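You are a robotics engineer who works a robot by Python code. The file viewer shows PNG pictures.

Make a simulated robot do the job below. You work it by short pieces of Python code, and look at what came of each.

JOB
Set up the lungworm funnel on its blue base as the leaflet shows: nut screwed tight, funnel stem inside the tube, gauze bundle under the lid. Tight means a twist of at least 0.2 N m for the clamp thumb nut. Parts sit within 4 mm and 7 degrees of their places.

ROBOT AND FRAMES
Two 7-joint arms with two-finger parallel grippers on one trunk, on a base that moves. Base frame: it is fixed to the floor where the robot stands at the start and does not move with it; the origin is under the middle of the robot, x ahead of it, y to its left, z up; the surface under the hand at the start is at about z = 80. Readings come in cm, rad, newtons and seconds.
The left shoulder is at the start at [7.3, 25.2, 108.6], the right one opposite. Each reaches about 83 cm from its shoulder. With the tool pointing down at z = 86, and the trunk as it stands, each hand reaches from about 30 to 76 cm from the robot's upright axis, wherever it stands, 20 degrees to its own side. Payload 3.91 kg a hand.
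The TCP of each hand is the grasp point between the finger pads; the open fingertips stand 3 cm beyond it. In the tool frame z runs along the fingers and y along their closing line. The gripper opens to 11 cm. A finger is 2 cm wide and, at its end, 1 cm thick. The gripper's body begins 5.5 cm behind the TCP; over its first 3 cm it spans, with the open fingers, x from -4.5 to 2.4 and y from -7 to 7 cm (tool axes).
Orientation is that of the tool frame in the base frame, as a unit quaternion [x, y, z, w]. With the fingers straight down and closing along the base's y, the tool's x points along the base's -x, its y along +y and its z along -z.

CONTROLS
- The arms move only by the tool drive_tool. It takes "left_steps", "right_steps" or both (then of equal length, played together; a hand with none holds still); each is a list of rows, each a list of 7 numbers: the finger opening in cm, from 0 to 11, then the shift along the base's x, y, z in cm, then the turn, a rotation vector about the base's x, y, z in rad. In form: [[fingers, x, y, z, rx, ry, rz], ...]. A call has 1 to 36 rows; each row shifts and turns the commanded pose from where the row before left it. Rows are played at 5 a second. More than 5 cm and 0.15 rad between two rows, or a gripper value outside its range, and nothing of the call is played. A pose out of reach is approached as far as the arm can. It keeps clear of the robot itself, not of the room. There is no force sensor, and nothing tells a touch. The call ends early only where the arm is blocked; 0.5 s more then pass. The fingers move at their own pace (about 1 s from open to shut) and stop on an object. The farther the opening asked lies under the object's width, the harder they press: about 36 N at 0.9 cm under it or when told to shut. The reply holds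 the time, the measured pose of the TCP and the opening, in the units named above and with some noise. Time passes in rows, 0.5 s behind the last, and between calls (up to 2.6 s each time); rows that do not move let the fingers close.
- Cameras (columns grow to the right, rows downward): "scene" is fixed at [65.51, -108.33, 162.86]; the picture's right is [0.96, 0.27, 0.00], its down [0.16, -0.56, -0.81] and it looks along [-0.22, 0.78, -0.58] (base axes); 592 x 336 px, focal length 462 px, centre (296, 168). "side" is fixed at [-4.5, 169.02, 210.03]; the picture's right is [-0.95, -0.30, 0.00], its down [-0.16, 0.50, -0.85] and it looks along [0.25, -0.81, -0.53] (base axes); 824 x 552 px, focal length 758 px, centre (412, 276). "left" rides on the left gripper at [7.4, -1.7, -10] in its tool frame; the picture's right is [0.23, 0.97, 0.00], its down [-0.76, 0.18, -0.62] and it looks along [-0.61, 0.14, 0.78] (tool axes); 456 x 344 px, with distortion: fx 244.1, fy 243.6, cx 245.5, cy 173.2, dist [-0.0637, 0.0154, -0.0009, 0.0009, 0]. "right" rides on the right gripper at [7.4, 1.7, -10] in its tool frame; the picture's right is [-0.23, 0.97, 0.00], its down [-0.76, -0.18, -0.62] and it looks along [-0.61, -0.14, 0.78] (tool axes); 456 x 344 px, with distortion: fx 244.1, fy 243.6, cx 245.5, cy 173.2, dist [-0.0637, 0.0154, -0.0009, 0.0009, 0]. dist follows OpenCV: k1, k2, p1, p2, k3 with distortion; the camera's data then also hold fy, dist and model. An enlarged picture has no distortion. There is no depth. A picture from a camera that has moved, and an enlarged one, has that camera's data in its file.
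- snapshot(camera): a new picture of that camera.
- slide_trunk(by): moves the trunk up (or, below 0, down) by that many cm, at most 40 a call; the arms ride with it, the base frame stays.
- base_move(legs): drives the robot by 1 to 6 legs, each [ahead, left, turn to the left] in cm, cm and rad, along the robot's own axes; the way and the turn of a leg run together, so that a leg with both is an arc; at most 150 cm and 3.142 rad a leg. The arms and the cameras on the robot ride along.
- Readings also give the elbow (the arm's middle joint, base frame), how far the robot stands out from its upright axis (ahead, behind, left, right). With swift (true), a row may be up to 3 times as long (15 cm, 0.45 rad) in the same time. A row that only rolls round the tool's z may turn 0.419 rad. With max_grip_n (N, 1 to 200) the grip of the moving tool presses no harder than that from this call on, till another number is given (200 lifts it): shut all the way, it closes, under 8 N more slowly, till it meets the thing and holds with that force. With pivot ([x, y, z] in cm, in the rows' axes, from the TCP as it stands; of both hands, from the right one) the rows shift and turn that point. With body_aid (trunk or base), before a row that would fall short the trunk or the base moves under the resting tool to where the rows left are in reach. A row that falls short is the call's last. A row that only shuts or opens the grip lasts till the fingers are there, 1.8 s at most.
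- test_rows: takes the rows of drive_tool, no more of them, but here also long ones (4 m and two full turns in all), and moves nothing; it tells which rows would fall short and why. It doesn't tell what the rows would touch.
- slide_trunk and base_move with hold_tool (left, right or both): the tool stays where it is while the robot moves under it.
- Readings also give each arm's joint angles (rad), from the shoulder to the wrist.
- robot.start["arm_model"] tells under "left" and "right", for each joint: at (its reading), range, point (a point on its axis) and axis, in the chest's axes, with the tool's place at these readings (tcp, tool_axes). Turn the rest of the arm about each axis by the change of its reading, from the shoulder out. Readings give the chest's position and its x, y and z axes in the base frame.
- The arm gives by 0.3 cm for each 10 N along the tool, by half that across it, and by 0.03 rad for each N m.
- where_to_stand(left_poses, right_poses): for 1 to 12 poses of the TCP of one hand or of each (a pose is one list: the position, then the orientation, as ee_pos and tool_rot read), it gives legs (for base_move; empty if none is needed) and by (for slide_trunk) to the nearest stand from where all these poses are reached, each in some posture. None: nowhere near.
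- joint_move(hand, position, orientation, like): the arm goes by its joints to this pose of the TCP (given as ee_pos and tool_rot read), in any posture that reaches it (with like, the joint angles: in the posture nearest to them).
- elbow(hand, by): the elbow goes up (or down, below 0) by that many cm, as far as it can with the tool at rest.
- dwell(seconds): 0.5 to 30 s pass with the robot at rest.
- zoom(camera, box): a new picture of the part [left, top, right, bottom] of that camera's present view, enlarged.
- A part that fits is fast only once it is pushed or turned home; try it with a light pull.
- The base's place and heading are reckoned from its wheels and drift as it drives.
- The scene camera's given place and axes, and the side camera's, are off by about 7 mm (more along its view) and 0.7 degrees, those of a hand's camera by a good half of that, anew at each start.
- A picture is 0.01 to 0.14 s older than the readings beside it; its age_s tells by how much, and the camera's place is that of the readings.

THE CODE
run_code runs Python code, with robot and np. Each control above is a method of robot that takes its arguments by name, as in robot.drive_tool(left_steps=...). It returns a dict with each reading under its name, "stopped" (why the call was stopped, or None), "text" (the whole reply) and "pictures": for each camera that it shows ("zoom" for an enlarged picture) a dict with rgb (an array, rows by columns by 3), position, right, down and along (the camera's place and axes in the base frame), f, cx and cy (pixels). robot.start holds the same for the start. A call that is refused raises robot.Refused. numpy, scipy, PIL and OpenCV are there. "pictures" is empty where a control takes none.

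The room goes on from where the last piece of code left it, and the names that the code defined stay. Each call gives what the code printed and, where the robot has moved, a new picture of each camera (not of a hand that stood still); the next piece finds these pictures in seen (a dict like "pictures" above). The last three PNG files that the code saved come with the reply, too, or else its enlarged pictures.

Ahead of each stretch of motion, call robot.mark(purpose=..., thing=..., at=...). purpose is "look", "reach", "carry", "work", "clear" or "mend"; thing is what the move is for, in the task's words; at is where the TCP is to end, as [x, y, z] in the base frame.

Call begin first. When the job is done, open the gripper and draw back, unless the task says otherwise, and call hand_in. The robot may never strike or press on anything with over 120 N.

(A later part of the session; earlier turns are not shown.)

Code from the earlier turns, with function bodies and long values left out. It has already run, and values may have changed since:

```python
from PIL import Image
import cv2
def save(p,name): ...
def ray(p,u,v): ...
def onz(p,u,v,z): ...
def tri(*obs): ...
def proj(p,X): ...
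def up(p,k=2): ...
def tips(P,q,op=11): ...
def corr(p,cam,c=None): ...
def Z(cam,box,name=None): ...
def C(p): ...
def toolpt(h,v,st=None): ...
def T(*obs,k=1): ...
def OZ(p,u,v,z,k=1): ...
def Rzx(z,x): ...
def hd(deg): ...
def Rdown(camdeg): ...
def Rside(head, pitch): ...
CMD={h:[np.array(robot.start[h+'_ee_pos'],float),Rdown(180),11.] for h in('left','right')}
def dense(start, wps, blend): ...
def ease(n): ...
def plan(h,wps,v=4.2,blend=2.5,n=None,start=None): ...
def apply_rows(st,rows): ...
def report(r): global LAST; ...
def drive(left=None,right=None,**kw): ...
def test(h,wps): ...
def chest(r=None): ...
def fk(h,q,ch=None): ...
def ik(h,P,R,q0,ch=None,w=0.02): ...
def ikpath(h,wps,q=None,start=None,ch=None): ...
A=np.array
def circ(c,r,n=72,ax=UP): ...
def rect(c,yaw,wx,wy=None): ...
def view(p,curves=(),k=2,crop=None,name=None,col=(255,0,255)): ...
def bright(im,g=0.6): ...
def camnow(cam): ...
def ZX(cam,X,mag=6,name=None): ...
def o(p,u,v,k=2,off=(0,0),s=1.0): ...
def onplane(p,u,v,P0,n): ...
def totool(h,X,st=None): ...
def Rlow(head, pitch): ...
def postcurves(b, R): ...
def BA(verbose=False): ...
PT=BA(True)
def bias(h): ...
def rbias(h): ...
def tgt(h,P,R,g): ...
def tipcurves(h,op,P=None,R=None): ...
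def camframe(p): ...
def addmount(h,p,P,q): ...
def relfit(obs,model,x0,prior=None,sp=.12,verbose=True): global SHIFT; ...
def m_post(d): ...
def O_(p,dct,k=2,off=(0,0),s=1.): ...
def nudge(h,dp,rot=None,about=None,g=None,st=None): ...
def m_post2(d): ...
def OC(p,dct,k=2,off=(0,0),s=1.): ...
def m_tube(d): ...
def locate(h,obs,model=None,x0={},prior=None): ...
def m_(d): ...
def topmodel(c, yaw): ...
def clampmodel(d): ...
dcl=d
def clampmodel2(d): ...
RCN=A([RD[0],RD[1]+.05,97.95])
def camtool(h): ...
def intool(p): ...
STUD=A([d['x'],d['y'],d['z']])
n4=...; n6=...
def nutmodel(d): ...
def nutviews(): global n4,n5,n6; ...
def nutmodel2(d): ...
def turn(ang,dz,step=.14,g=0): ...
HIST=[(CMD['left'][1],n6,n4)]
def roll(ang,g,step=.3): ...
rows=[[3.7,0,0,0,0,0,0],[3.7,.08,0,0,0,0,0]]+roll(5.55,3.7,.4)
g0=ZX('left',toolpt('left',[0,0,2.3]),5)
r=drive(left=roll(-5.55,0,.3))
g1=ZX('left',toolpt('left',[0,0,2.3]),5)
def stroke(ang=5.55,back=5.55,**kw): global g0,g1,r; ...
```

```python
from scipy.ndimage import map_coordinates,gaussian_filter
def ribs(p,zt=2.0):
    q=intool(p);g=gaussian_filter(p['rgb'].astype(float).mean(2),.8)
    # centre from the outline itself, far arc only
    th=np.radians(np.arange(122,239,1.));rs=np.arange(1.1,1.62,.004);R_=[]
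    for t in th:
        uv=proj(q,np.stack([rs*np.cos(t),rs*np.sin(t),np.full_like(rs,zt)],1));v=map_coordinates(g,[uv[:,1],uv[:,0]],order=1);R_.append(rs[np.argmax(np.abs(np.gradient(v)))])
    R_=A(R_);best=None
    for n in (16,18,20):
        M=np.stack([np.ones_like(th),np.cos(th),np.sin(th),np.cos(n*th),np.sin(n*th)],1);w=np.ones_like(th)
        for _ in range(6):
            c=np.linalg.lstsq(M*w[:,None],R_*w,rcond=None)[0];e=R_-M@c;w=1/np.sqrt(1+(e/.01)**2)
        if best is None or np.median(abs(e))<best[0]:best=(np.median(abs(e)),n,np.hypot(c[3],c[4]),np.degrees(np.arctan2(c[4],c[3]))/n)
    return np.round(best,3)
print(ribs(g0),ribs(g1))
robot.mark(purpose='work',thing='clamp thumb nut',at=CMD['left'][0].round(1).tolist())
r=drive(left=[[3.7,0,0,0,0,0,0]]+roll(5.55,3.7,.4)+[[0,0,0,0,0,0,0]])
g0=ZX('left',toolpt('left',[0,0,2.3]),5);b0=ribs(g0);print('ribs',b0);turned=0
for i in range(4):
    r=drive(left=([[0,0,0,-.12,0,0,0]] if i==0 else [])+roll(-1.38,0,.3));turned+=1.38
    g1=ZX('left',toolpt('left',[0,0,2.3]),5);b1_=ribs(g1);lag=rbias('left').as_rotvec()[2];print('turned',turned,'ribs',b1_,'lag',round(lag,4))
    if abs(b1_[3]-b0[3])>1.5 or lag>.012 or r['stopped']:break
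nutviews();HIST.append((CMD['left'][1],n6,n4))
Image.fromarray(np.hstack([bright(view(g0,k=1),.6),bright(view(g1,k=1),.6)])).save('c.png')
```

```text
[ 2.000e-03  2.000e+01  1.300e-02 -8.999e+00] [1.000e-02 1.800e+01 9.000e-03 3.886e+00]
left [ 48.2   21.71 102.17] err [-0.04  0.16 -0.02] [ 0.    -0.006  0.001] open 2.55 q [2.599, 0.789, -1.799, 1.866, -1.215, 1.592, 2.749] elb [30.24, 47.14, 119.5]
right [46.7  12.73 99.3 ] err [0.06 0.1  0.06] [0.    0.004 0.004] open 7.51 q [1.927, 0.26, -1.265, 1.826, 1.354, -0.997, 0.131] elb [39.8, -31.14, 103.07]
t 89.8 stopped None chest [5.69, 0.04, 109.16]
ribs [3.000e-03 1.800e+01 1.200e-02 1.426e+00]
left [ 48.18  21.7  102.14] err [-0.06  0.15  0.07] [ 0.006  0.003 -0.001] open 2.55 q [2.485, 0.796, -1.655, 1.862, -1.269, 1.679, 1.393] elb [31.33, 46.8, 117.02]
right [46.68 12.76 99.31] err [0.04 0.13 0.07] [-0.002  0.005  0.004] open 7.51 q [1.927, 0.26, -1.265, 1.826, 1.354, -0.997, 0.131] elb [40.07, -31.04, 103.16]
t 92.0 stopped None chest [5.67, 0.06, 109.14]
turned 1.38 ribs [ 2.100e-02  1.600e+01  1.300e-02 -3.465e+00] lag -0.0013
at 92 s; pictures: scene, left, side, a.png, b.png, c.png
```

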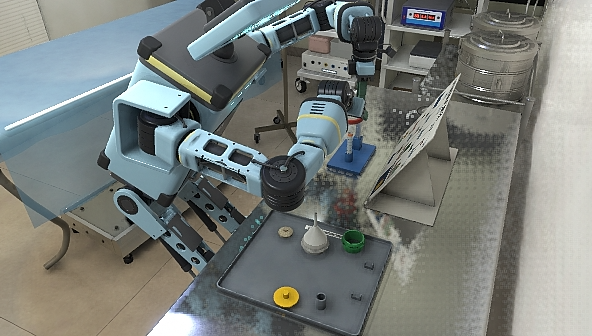

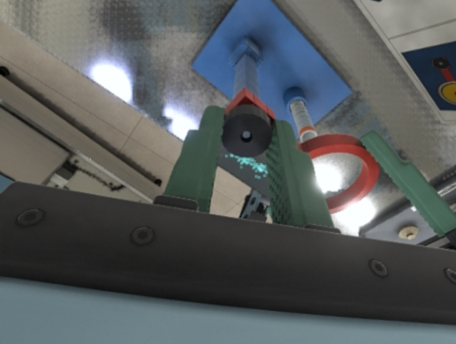

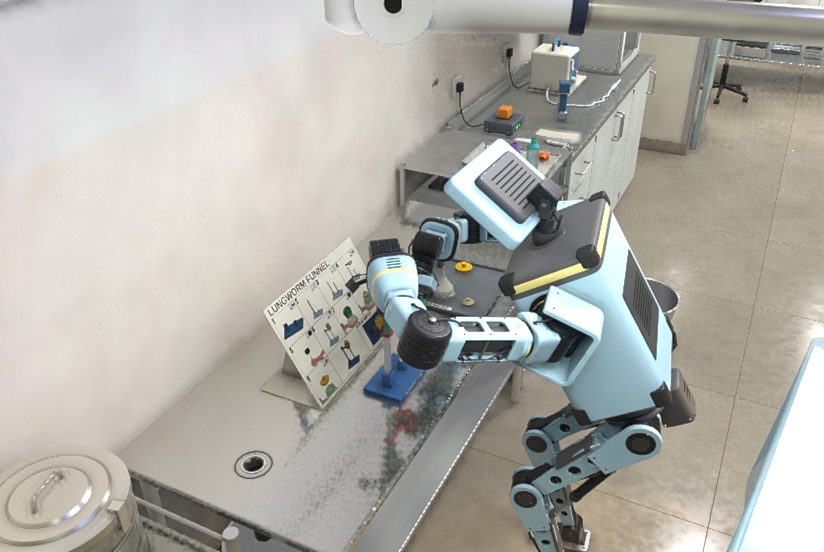

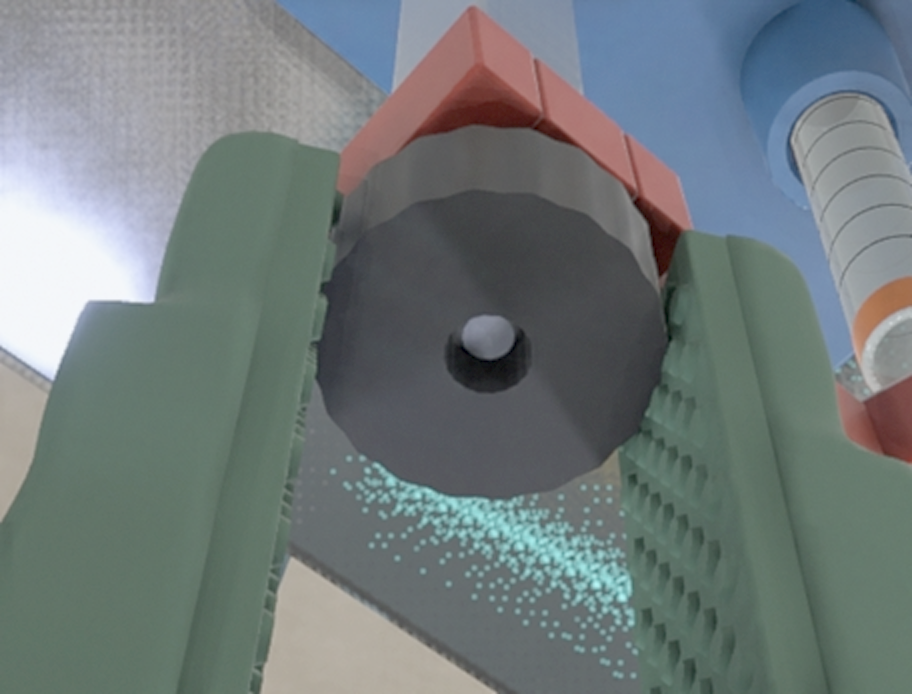

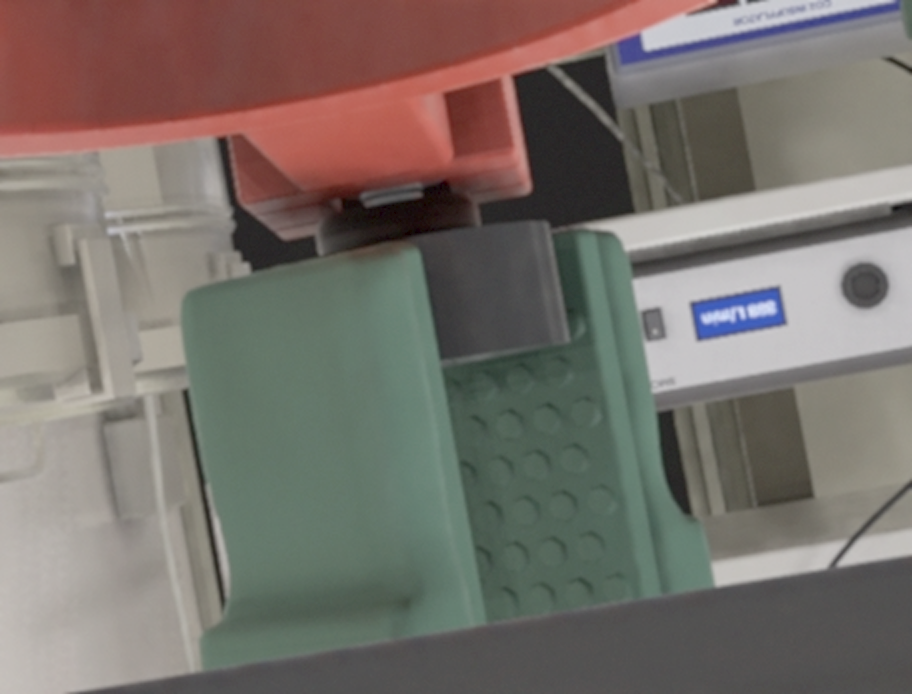

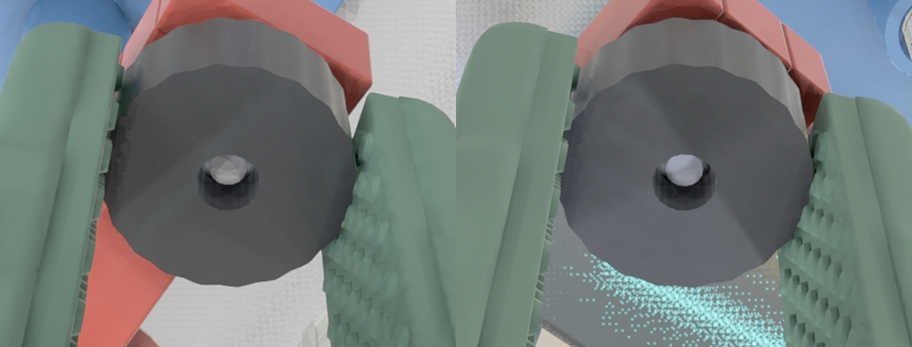

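```python
def step(ang,**kw):
    global g1,r
    r=drive(left=roll(-ang,0,.3),**kw)
    g1=ZX('left',toolpt('left',[0,0,2.3]),5)
    nutviews();HIST.append((CMD['left'][1],n6,n4))
    Image.fromarray(np.hstack([bright(view(g0,k=1),.6),bright(view(g1,k=1),.6)])).save('c.png')
    print([l for l in r['text'].split('\n') if 'allow' in l])
robot.mark(purpose='work',thing='clamp thumb nut',at=CMD['left'][0].round(1).tolist())
step(2.07)
```

```text
left [ 48.29  21.75 102.05] err [ 0.05  0.2  -0.02] [ 0.003 -0.     0.003] open 2.55 q [2.346, 0.799, -1.487, 1.862, -1.339, 1.763, -0.649] elb [31.96, 46.83, 114.65]
right [46.68 12.75 99.3 ] err [0.04 0.12 0.06] [0.001 0.002 0.002] open 7.51 q [1.92, 0.262, -1.269, 1.824, 1.351, -0.991, 0.129] elb [39.9, -31.21, 103.15]
t 94.4 stopped None chest [5.62, -0.09, 109.46]
["left joints allow a turn about the tool's z of: [2.269, -3.665]"]
at 94 s; pictures: scene, left, side, a.png, b.png, c.png
```

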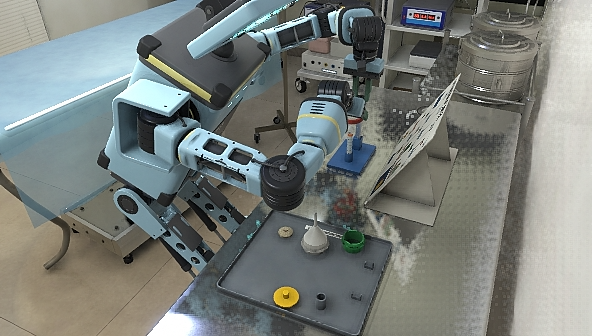

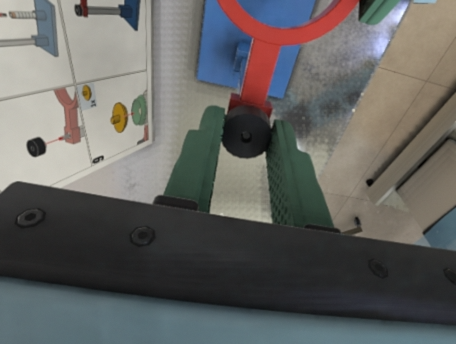

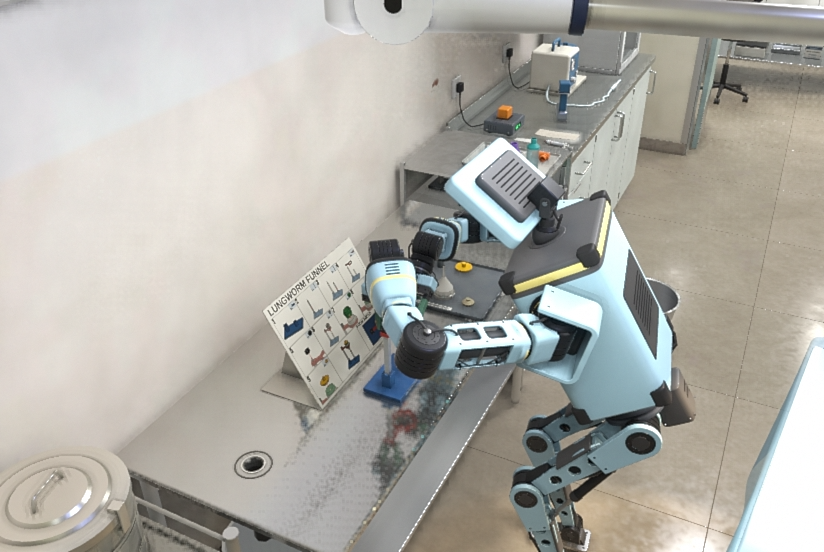

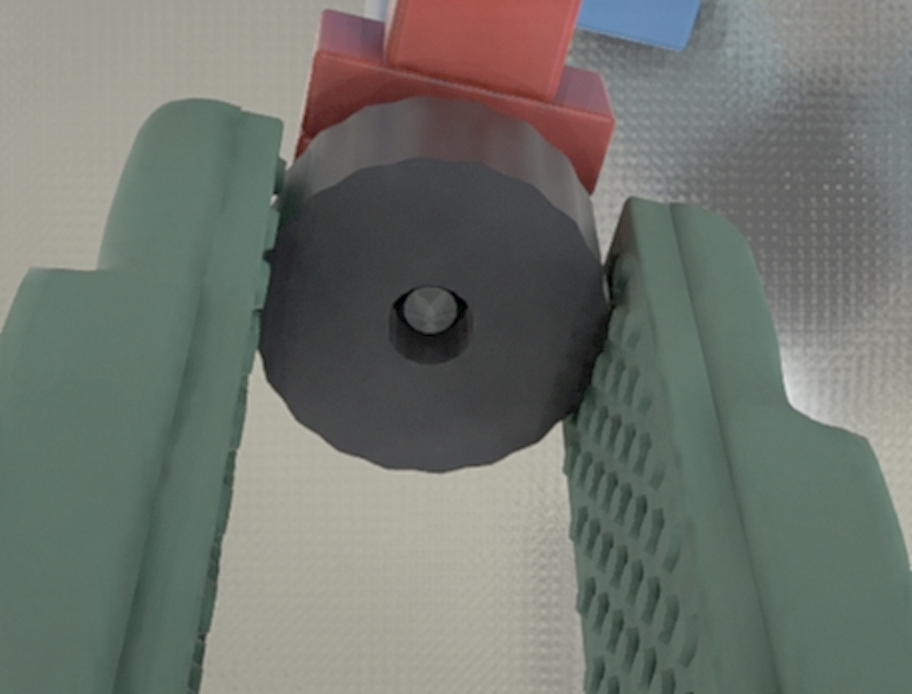

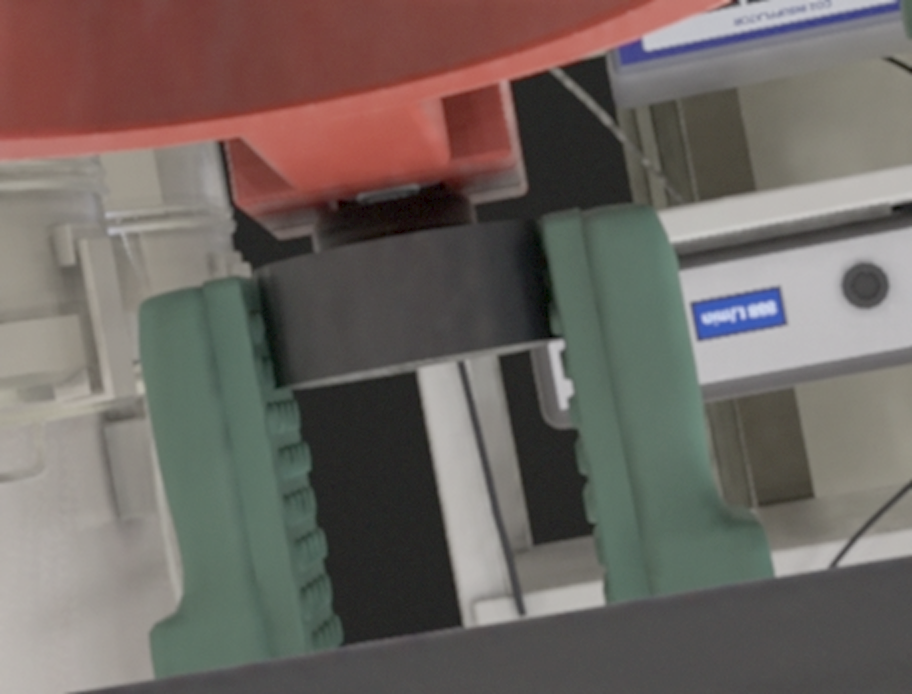

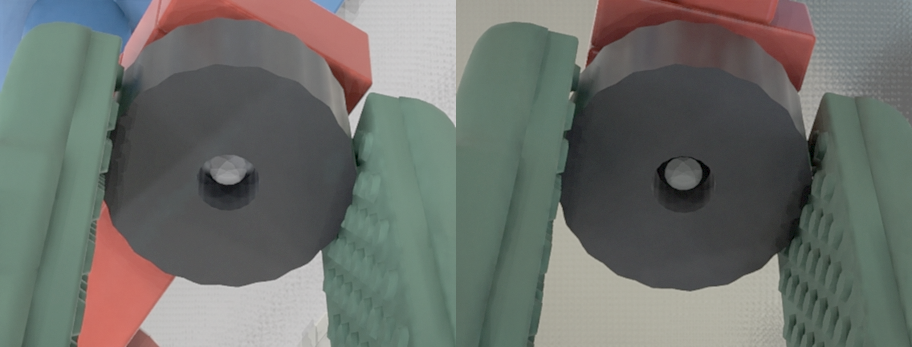

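```python
robot.mark(purpose='work',thing='clamp thumb nut',at=CMD['left'][0].round(1).tolist())
step(2.1)
v1=ZX('right',RCN,1.8);M=clampmodel(dict(dcl,dx=0,dy=0,dz=.09,rx=0,ry=0,yaw=0));cur=[M[k] for k in('ro','ri','rb')]
Image.fromarray(bright(view(v1,cur),.7)).save('a.png')
```

```text
left [ 48.27  21.77 102.02] err [ 0.03  0.22 -0.05] [-0.005  0.004 -0.007] open 2.54 q [2.258, 0.792, -1.368, 1.861, -1.374, 1.833, -2.745] elb [32.66, 46.75, 112.74]
right [46.69 12.73 99.28] err [0.05 0.1  0.04] [-0.001  0.003  0.003] open 7.51 q [1.923, 0.26, -1.267, 1.826, 1.354, -0.995, 0.131] elb [40.08, -30.91, 103.09]
t 97.0 stopped None chest [5.7, 0.04, 109.19]
["left joints allow a turn about the tool's z of: [0.175, -5.76]"]
at 97 s; pictures: scene, left, side, b.png, c.png, a.png
```

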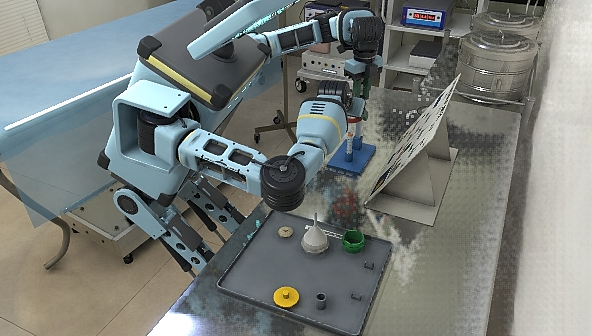

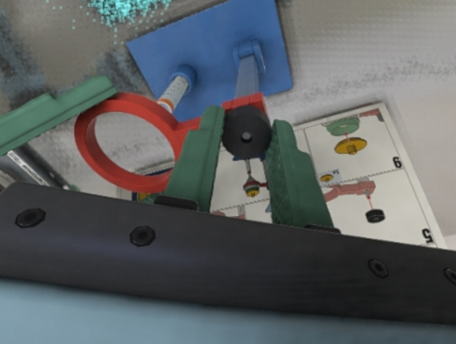

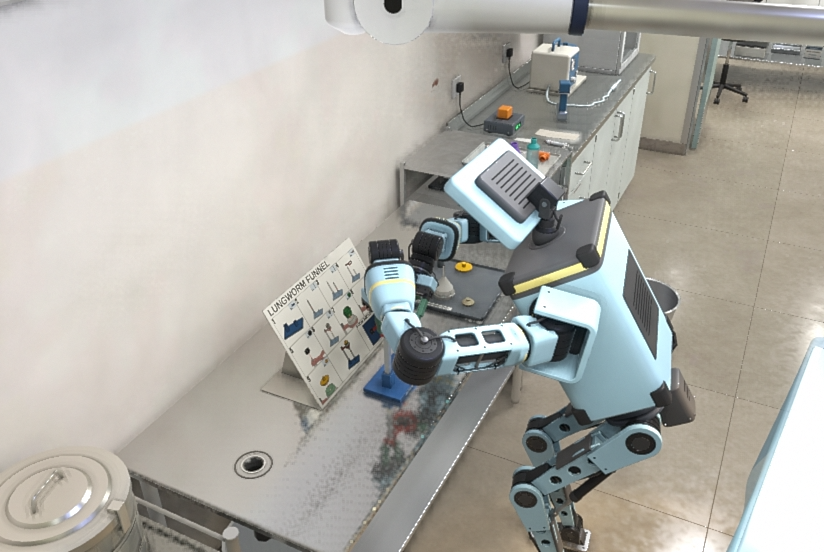

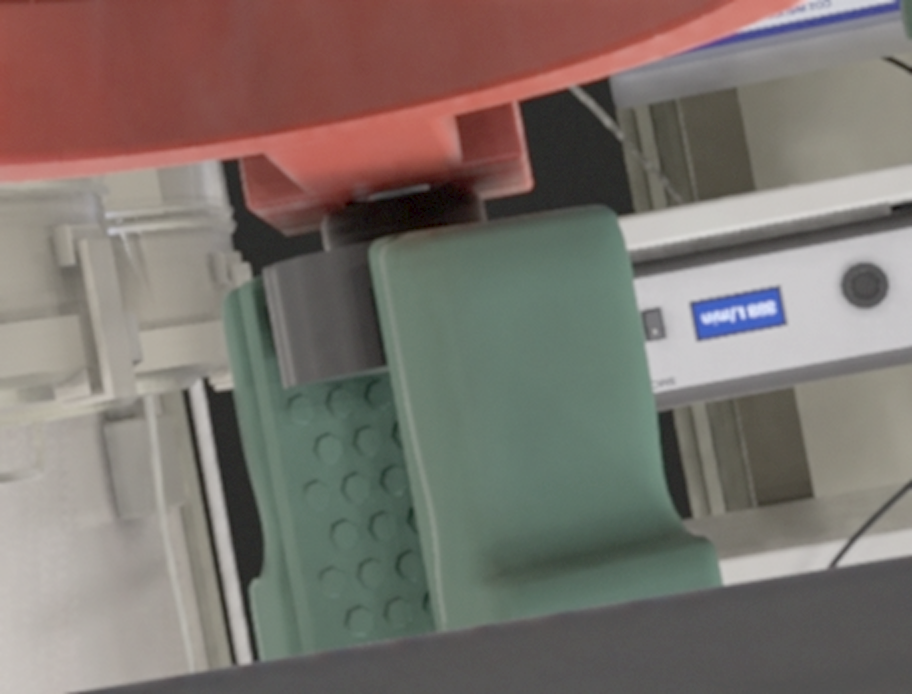

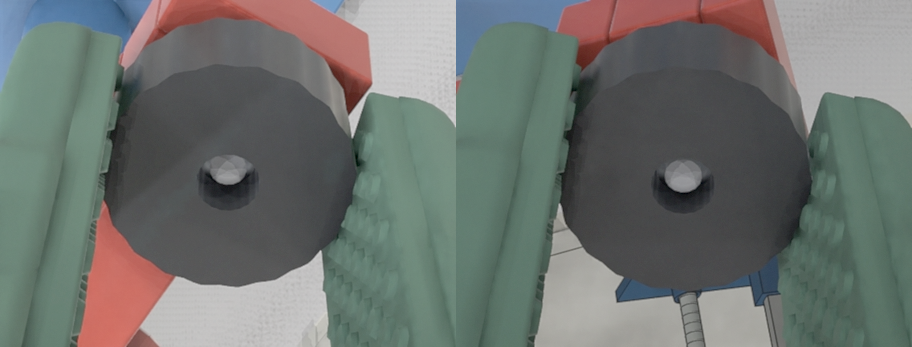

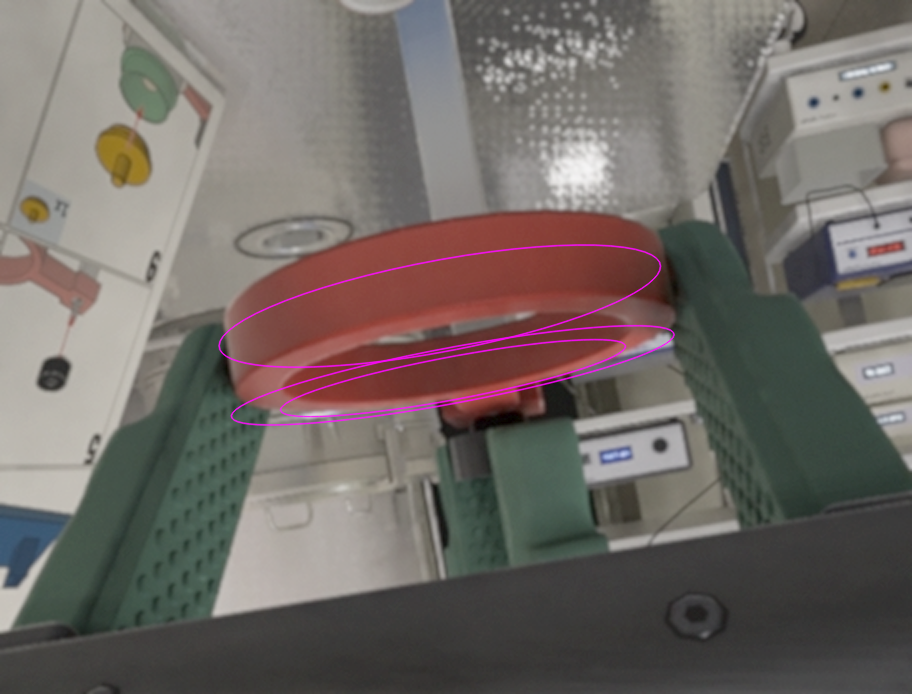

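```python
robot.mark(purpose='work',thing='clamp thumb nut',at=CMD['left'][0].round(1).tolist())
r=drive(left=[[3.7,0,0,0,0,0,0]]+roll(5.55,3.7,.4)+[[0,0,0,0,0,0,0]])
g0=ZX('left',toolpt('left',[0,0,2.3]),5)
step(2.4)
v1=ZX('right',RCN,1.8);Image.fromarray(bright(view(v1,cur),.7)).save('a.png')
```

```text
left [ 48.25  21.64 101.99] err [ 0.01  0.09 -0.08] [ 0.    -0.003 -0.002] open 2.62 q [2.59, 0.789, -1.794, 1.866, -1.22, 1.593, 2.747] elb [30.38, 46.78, 119.42]
right [46.7  12.74 99.29] err [0.06 0.11 0.05] [-0.001  0.003  0.003] open 7.51 q [1.927, 0.26, -1.265, 1.826, 1.354, -0.997, 0.131] elb [39.88, -31.08, 103.08]
t 101.9 stopped None chest [5.74, -0.0, 109.09]
left [ 48.28  21.69 101.97] err [ 0.04  0.14 -0.1 ] [ 0.004 -0.001 -0.001] open 2.61 q [2.419, 0.799, -1.578, 1.864, -1.304, 1.716, 0.386] elb [31.42, 46.99, 115.73]
right [46.7  12.77 99.29] err [0.06 0.14 0.05] [-0.001  0.003  0.003] open 7.51 q [1.925, 0.26, -1.265, 1.826, 1.354, -0.995, 0.131] elb [40.04, -31.15, 103.17]
t 104.6 stopped None chest [5.73, 0.03, 109.12]
["left joints allow a turn about the tool's z of: [3.316, -2.618]"]
at 105 s; pictures: scene, left, side, b.png, c.png, a.png
```

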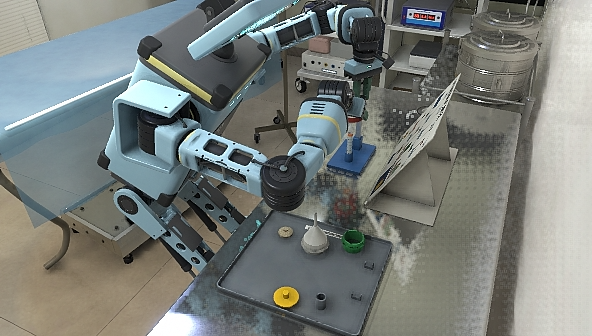

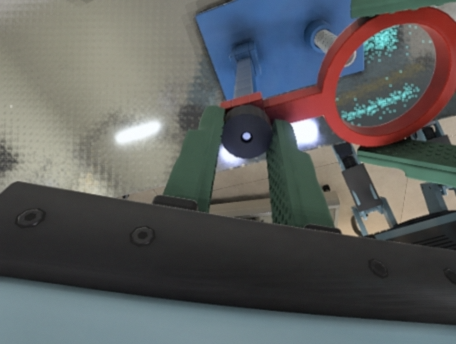

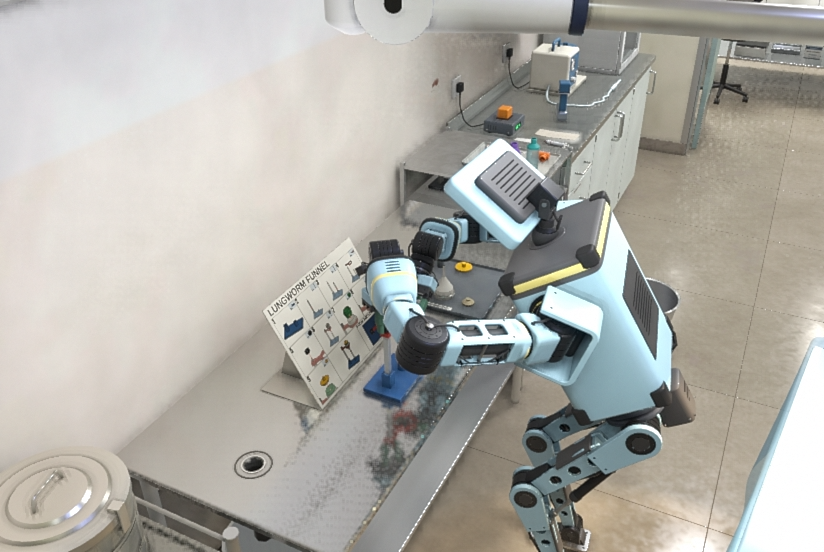

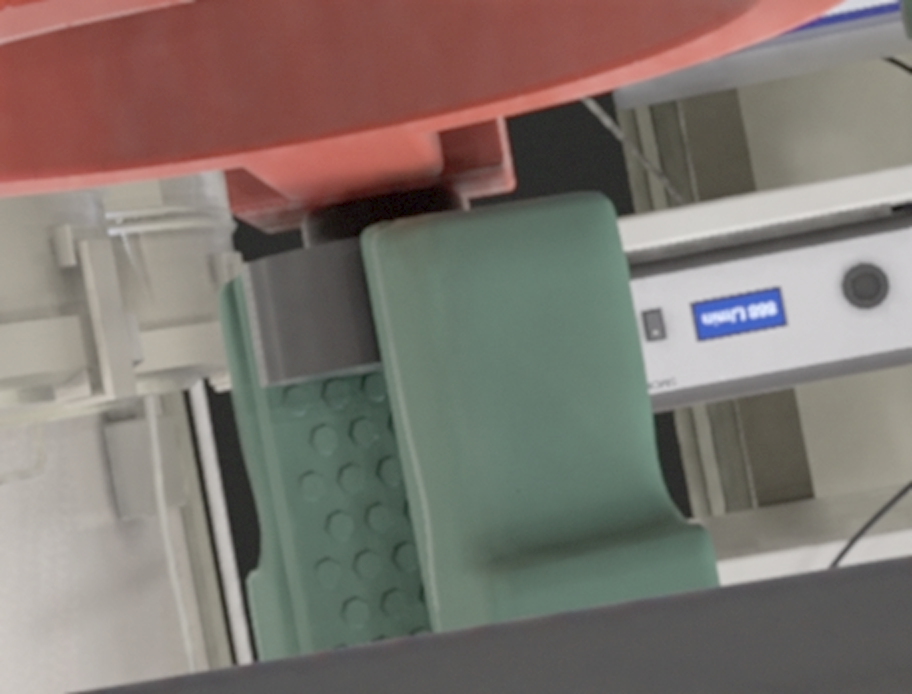

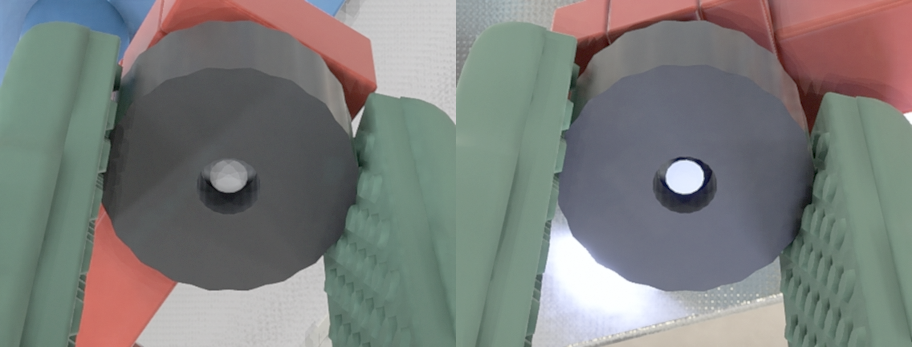

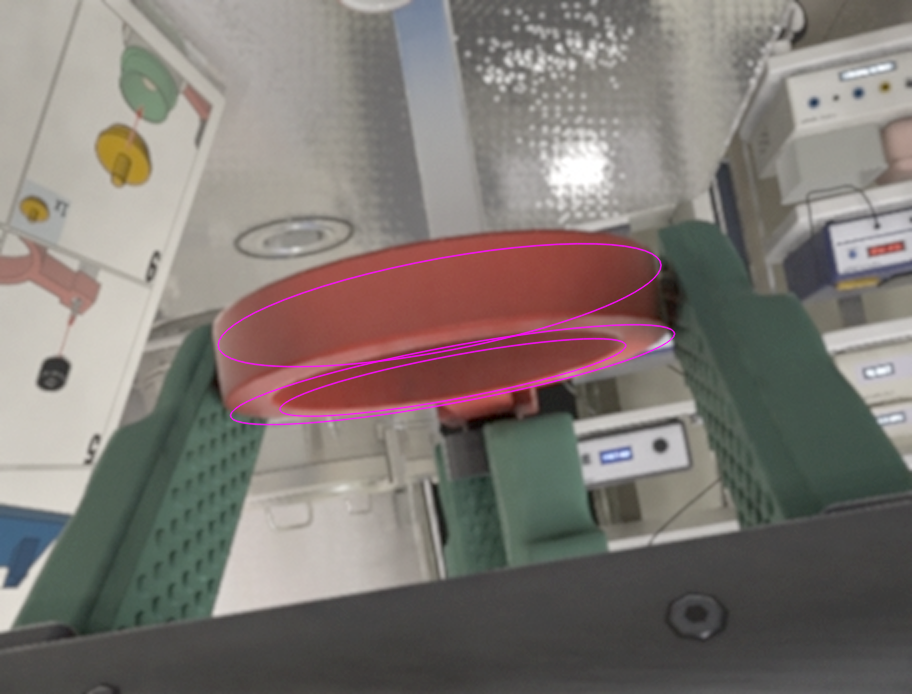

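```python
robot.mark(purpose='work',thing='clamp thumb nut',at=CMD['left'][0].round(1).tolist())
step(1.05)
v1=ZX('right',RCN,1.8);Image.fromarray(bright(view(v1,cur),.7)).save('a.png')
```

```text
left [ 48.27  21.69 101.98] err [ 0.03  0.14 -0.09] [ 0.003 -0.     0.   ] open 2.63 q [2.379, 0.801, -1.517, 1.862, -1.323, 1.751, -0.656] elb [32.0, 47.03, 114.67]
right [46.71 12.75 99.32] err [0.07 0.12 0.08] [-0.001  0.003  0.003] open 7.51 q [1.93, 0.26, -1.262, 1.826, 1.356, -0.998, 0.133] elb [39.89, -31.05, 102.78]
t 106.2 stopped None chest [5.73, 0.01, 109.03]
["left joints allow a turn about the tool's z of: [2.269, -3.665]"]
at 106 s; pictures: scene, left, side, b.png, c.png, a.png
```

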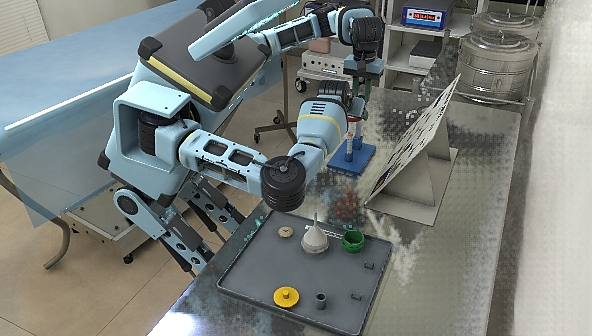

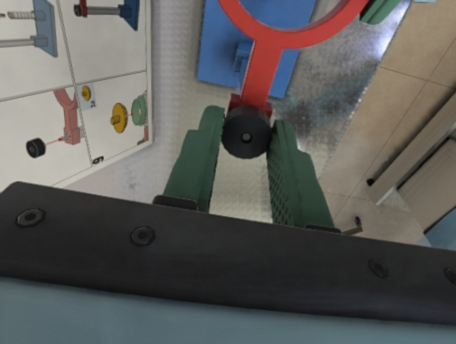

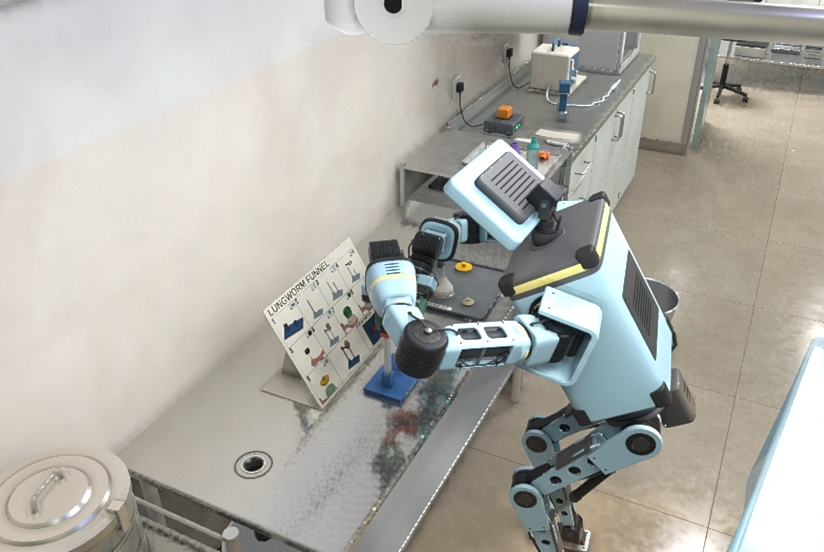

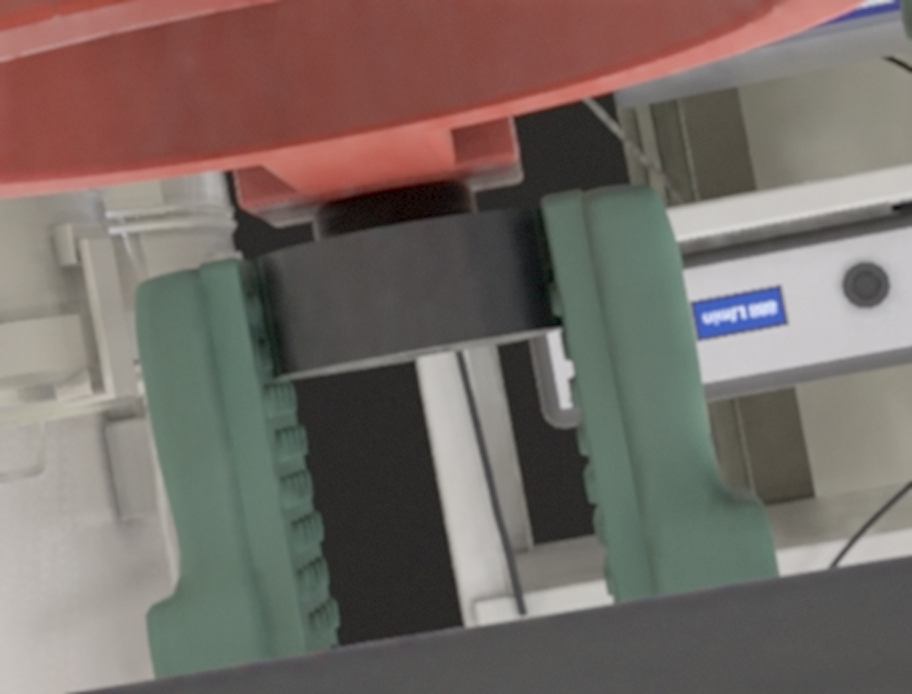

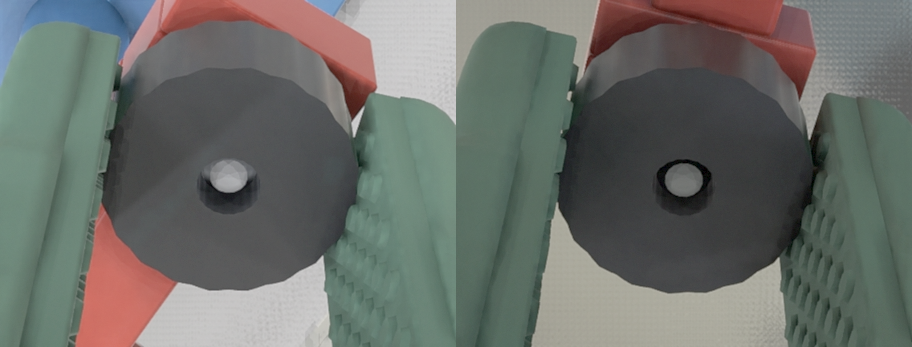

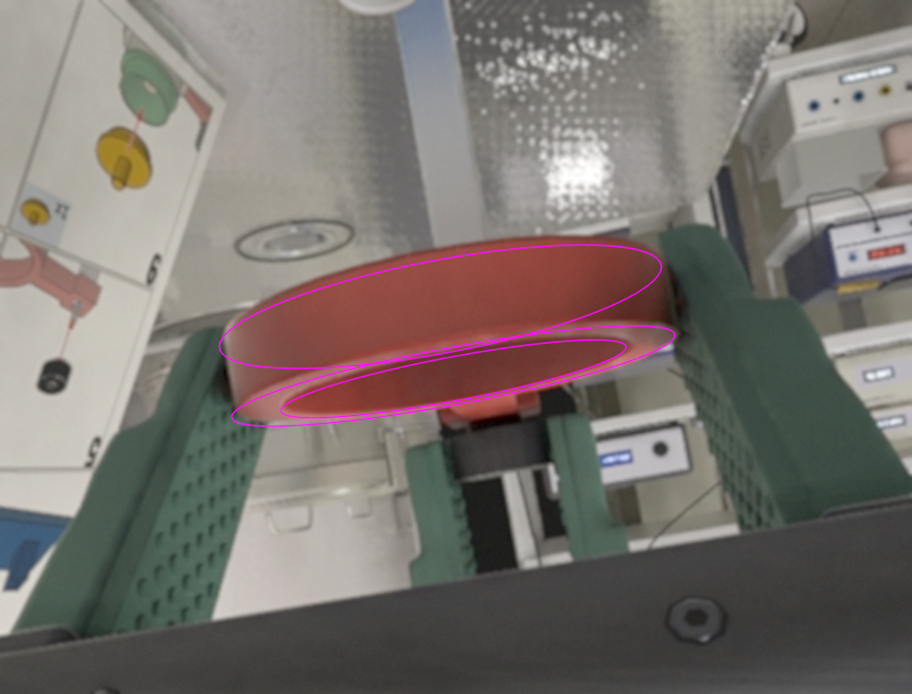

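```python
robot.mark(purpose='work',thing='clamp thumb nut',at=CMD['left'][0].round(1).tolist())
step(.6)
v1=ZX('right',RCN,1.8);Image.fromarray(bright(view(v1,cur),.7)).save('a.png')
k9=ZX('side',[47.5,18,81.3]);view(k9,[A([PT[k] for k in('c00','c10','c11','c01','c00')])],k=1,name='b.png')
```

```text
left [ 48.22  21.68 101.99] err [-0.02  0.13 -0.08] [-0.001  0.002  0.003] open 2.55 q [2.344, 0.801, -1.477, 1.862, -1.335, 1.772, -1.251] elb [31.9, 47.28, 114.13]
right [46.7  12.75 99.29] err [0.06 0.12 0.05] [-0.001  0.003  0.003] open 7.51 q [1.929, 0.26, -1.264, 1.826, 1.356, -0.997, 0.133] elb [39.89, -31.05, 102.78]
t 107.3 stopped None chest [5.77, 0.07, 109.12]
["left joints allow a turn about the tool's z of: [1.745, -4.363]"]
at 107 s; pictures: scene, left, side, c.png, a.png, b.png
```

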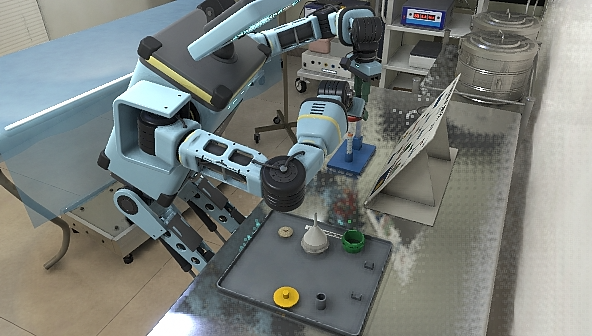

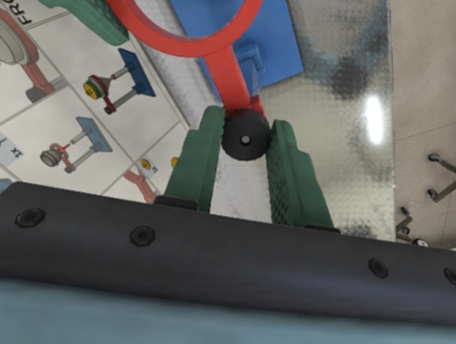

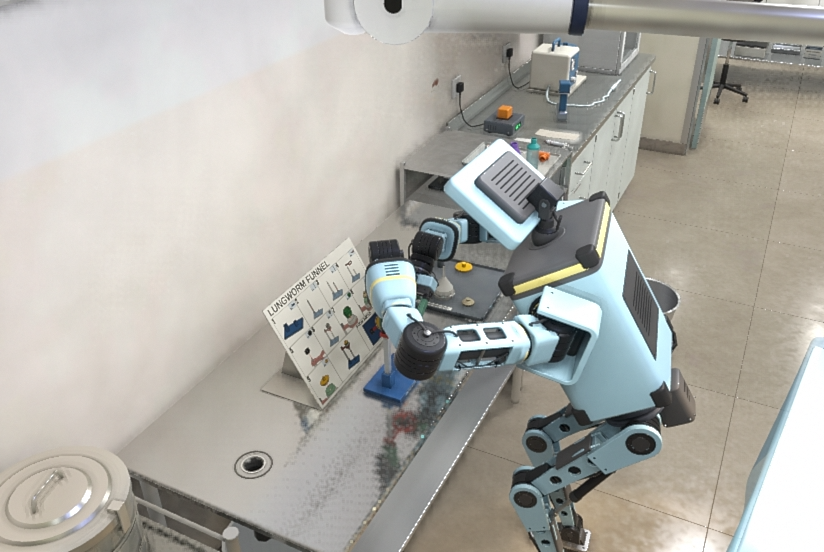

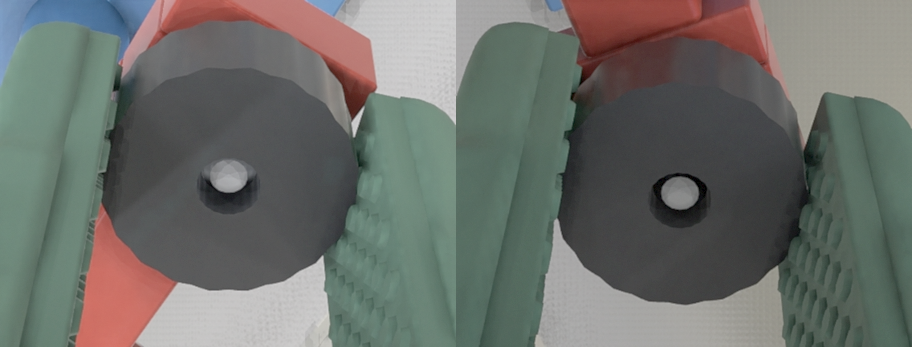

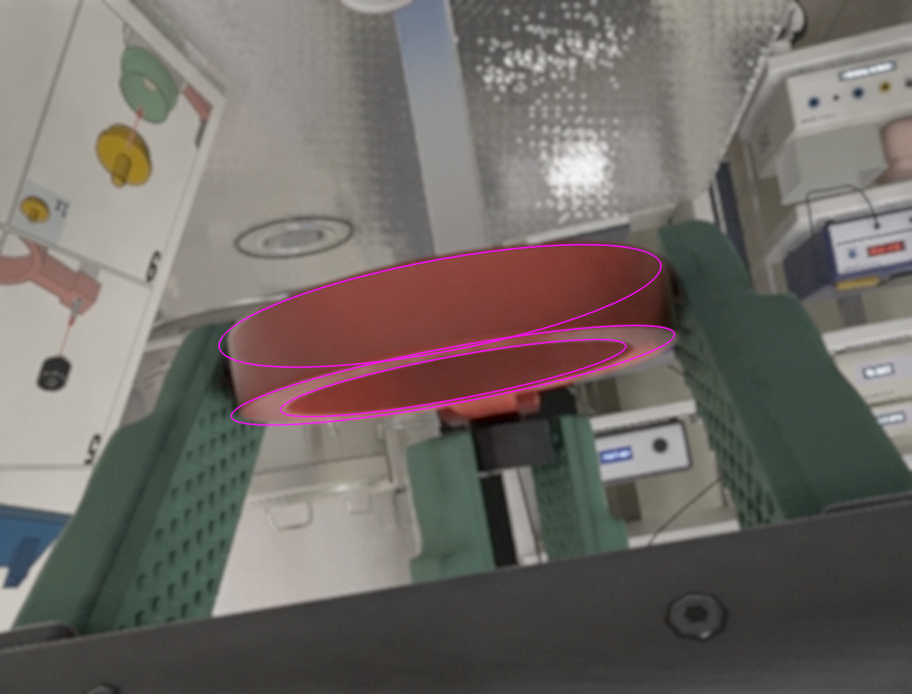

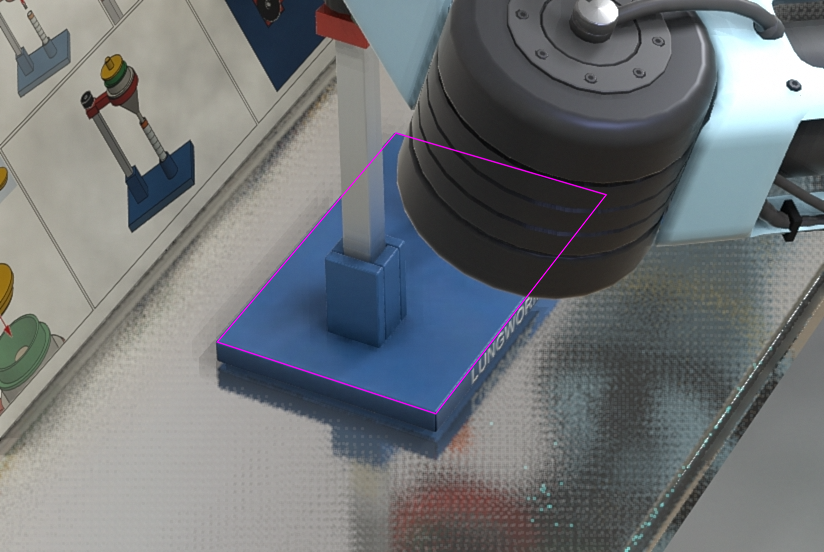

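```python
def ribs(p,zt=2.0,show=None):
    q=intool(p);g=gaussian_filter(p['rgb'].astype(float),(.8,.8,0)).mean(2)
    # rectify the top face
    xs=np.arange(-1.8,1.8,.008);XX,YY=np.meshgrid(xs,xs,indexing='ij');uv=proj(q,np.stack([XX.ravel(),YY.ravel(),np.full(XX.size,zt)],1))
    im=map_coordinates(g,[uv[:,1],uv[:,0]],order=1).reshape(XX.shape)
    c=np.zeros(2);th=np.radians(np.arange(132,229,1.));rs=np.arange(1.1,1.65,.004)
    for it in range(2):
        R_=[]
        for t in th:
            v=map_coordinates(im,[(c[0]+rs*np.cos(t)+1.8)/.008,(c[1]+rs*np.sin(t)+1.8)/.008],order=1,mode='nearest');R_.append(rs[np.argmax(np.gradient(v))])
        R_=A(R_);M=np.stack([np.cos(th),np.sin(th),np.cos(18*th),np.sin(18*th)],1);w=np.ones_like(th)
        for _ in range(6):
            k=np.linalg.lstsq(M*w[:,None],(R_-1.335)*w,rcond=None)[0];e=R_-1.335-M@k;w=1/np.sqrt(1+(e/.01)**2)
        c=c+k[:2]
    return dict(res=round(float(np.median(abs(e))),3),c=c.round(2).tolist(),amp=round(float(np.hypot(k[2],k[3])),3),ph=round(float(np.degrees(np.arctan2(k[3],k[2]))/18),1)),im
ims=[]
for p in [g0]+[h[2] for h in HIST[-3:]]:
    b_,im=ribs(p);print(b_);ims.append(bright(im[::-1].astype(np.uint8),.6)[::2,::2])
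Image.fromarray(cv2.resize(np.hstack(ims),None,fx=1.3,fy=1.3)).save('a.png')
print([ (np.degrees(h[0].as_rotvec()).round(1)) for h in HIST[-3:]])
```

```text
{'res': 0.006, 'c': [0.04, -0.02], 'amp': 0.009, 'ph': -4.2}
{'res': 0.007, 'c': [0.03, -0.01], 'amp': 0.009, 'ph': -5.3}
{'res': 0.006, 'c': [0.01, -0.01], 'amp': 0.01, 'ph': -7.1}
{'res': 0.005, 'c': [-0.15, -0.01], 'amp': 0.008, 'ph': 2.0}
[array([169.2, -61.3,  -0. ]), array([ 115.7, -137.9,   -0. ]), array([  69.8, -165.9,    0. ])]
at 107 s; pictures: a.png
```

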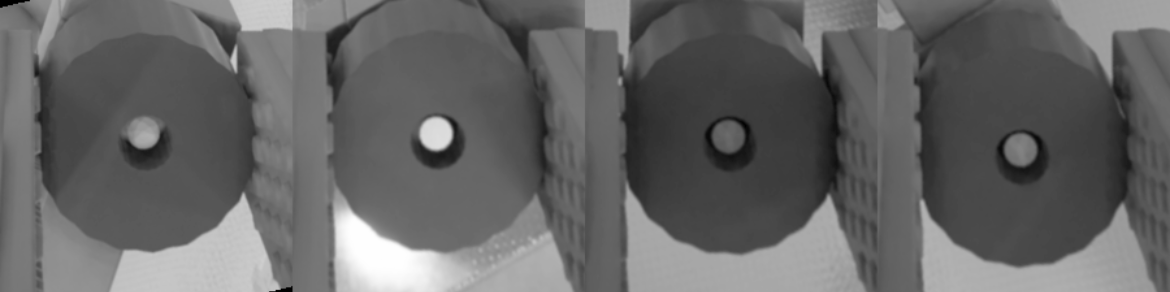

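```python
robot.mark(purpose='work',thing='clamp thumb nut',at=CMD['left'][0].round(1).tolist())
r=drive(left=[[0,0,0,0,0,0,0]],max_grip_n=200)
g0=ZX('left',toolpt('left',[0,0,2.3]),5);print(ribs(g0)[0]);va=ZX('right',STUD,5);sa=ZX('side',[47.5,18,81.3])
r=drive(left=roll(-.26,0,.1))
g1=ZX('left',toolpt('left',[0,0,2.3]),5);print(ribs(g1)[0]);vb=ZX('right',STUD,5);sb=ZX('side',[47.5,18,81.3])
Image.fromarray(np.hstack([bright(view(g0,k=1),.6),bright(view(g1,k=1),.6)])).save('c.png')
Image.fromarray(np.hstack([bright(view(va,k=1),.6),bright(view(vb,k=1),.6)])).save('b.png')
view(sb,[A([PT[k] for k in('c00','c10','c11','c01','c00')])],k=1,name='a.png')
```

```text
left [ 48.33  21.66 101.88] err [ 0.09  0.11 -0.19] [0.    0.004 0.005] open 2.52 q [2.346, 0.798, -1.477, 1.861, -1.335, 1.775, -1.248] elb [32.03, 47.1, 113.98]
right [46.72 12.75 99.29] err [0.08 0.12 0.05] [-0.001  0.003  0.003] open 7.51 q [1.929, 0.26, -1.264, 1.826, 1.356, -0.997, 0.133] elb [39.89, -31.05, 102.78]
t 108.0 stopped None chest [5.79, 0.08, 109.12]
{'res': 0.006, 'c': [-0.15, -0.01], 'amp': 0.009, 'ph': 2.7}
left [ 48.3   21.66 101.9 ] err [ 0.06  0.11 -0.17] [0.001 0.004 0.007] open 2.52 q [2.325, 0.796, -1.45, 1.861, -1.342, 1.791, -1.499] elb [32.53, 46.9, 113.71]
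right [46.7  12.78 99.29] err [0.06 0.15 0.05] [0.    0.004 0.004] open 7.51 q [1.929, 0.26, -1.264, 1.826, 1.356, -0.997, 0.133] elb [39.89, -31.05, 102.78]
t 109.1 stopped None chest [5.78, 0.1, 109.12]
{'res': 0.03, 'c': [-0.19, -0.09], 'amp': 0.024, 'ph': 2.2}
at 109 s; pictures: scene, left, side, c.png, b.png, a.png
```

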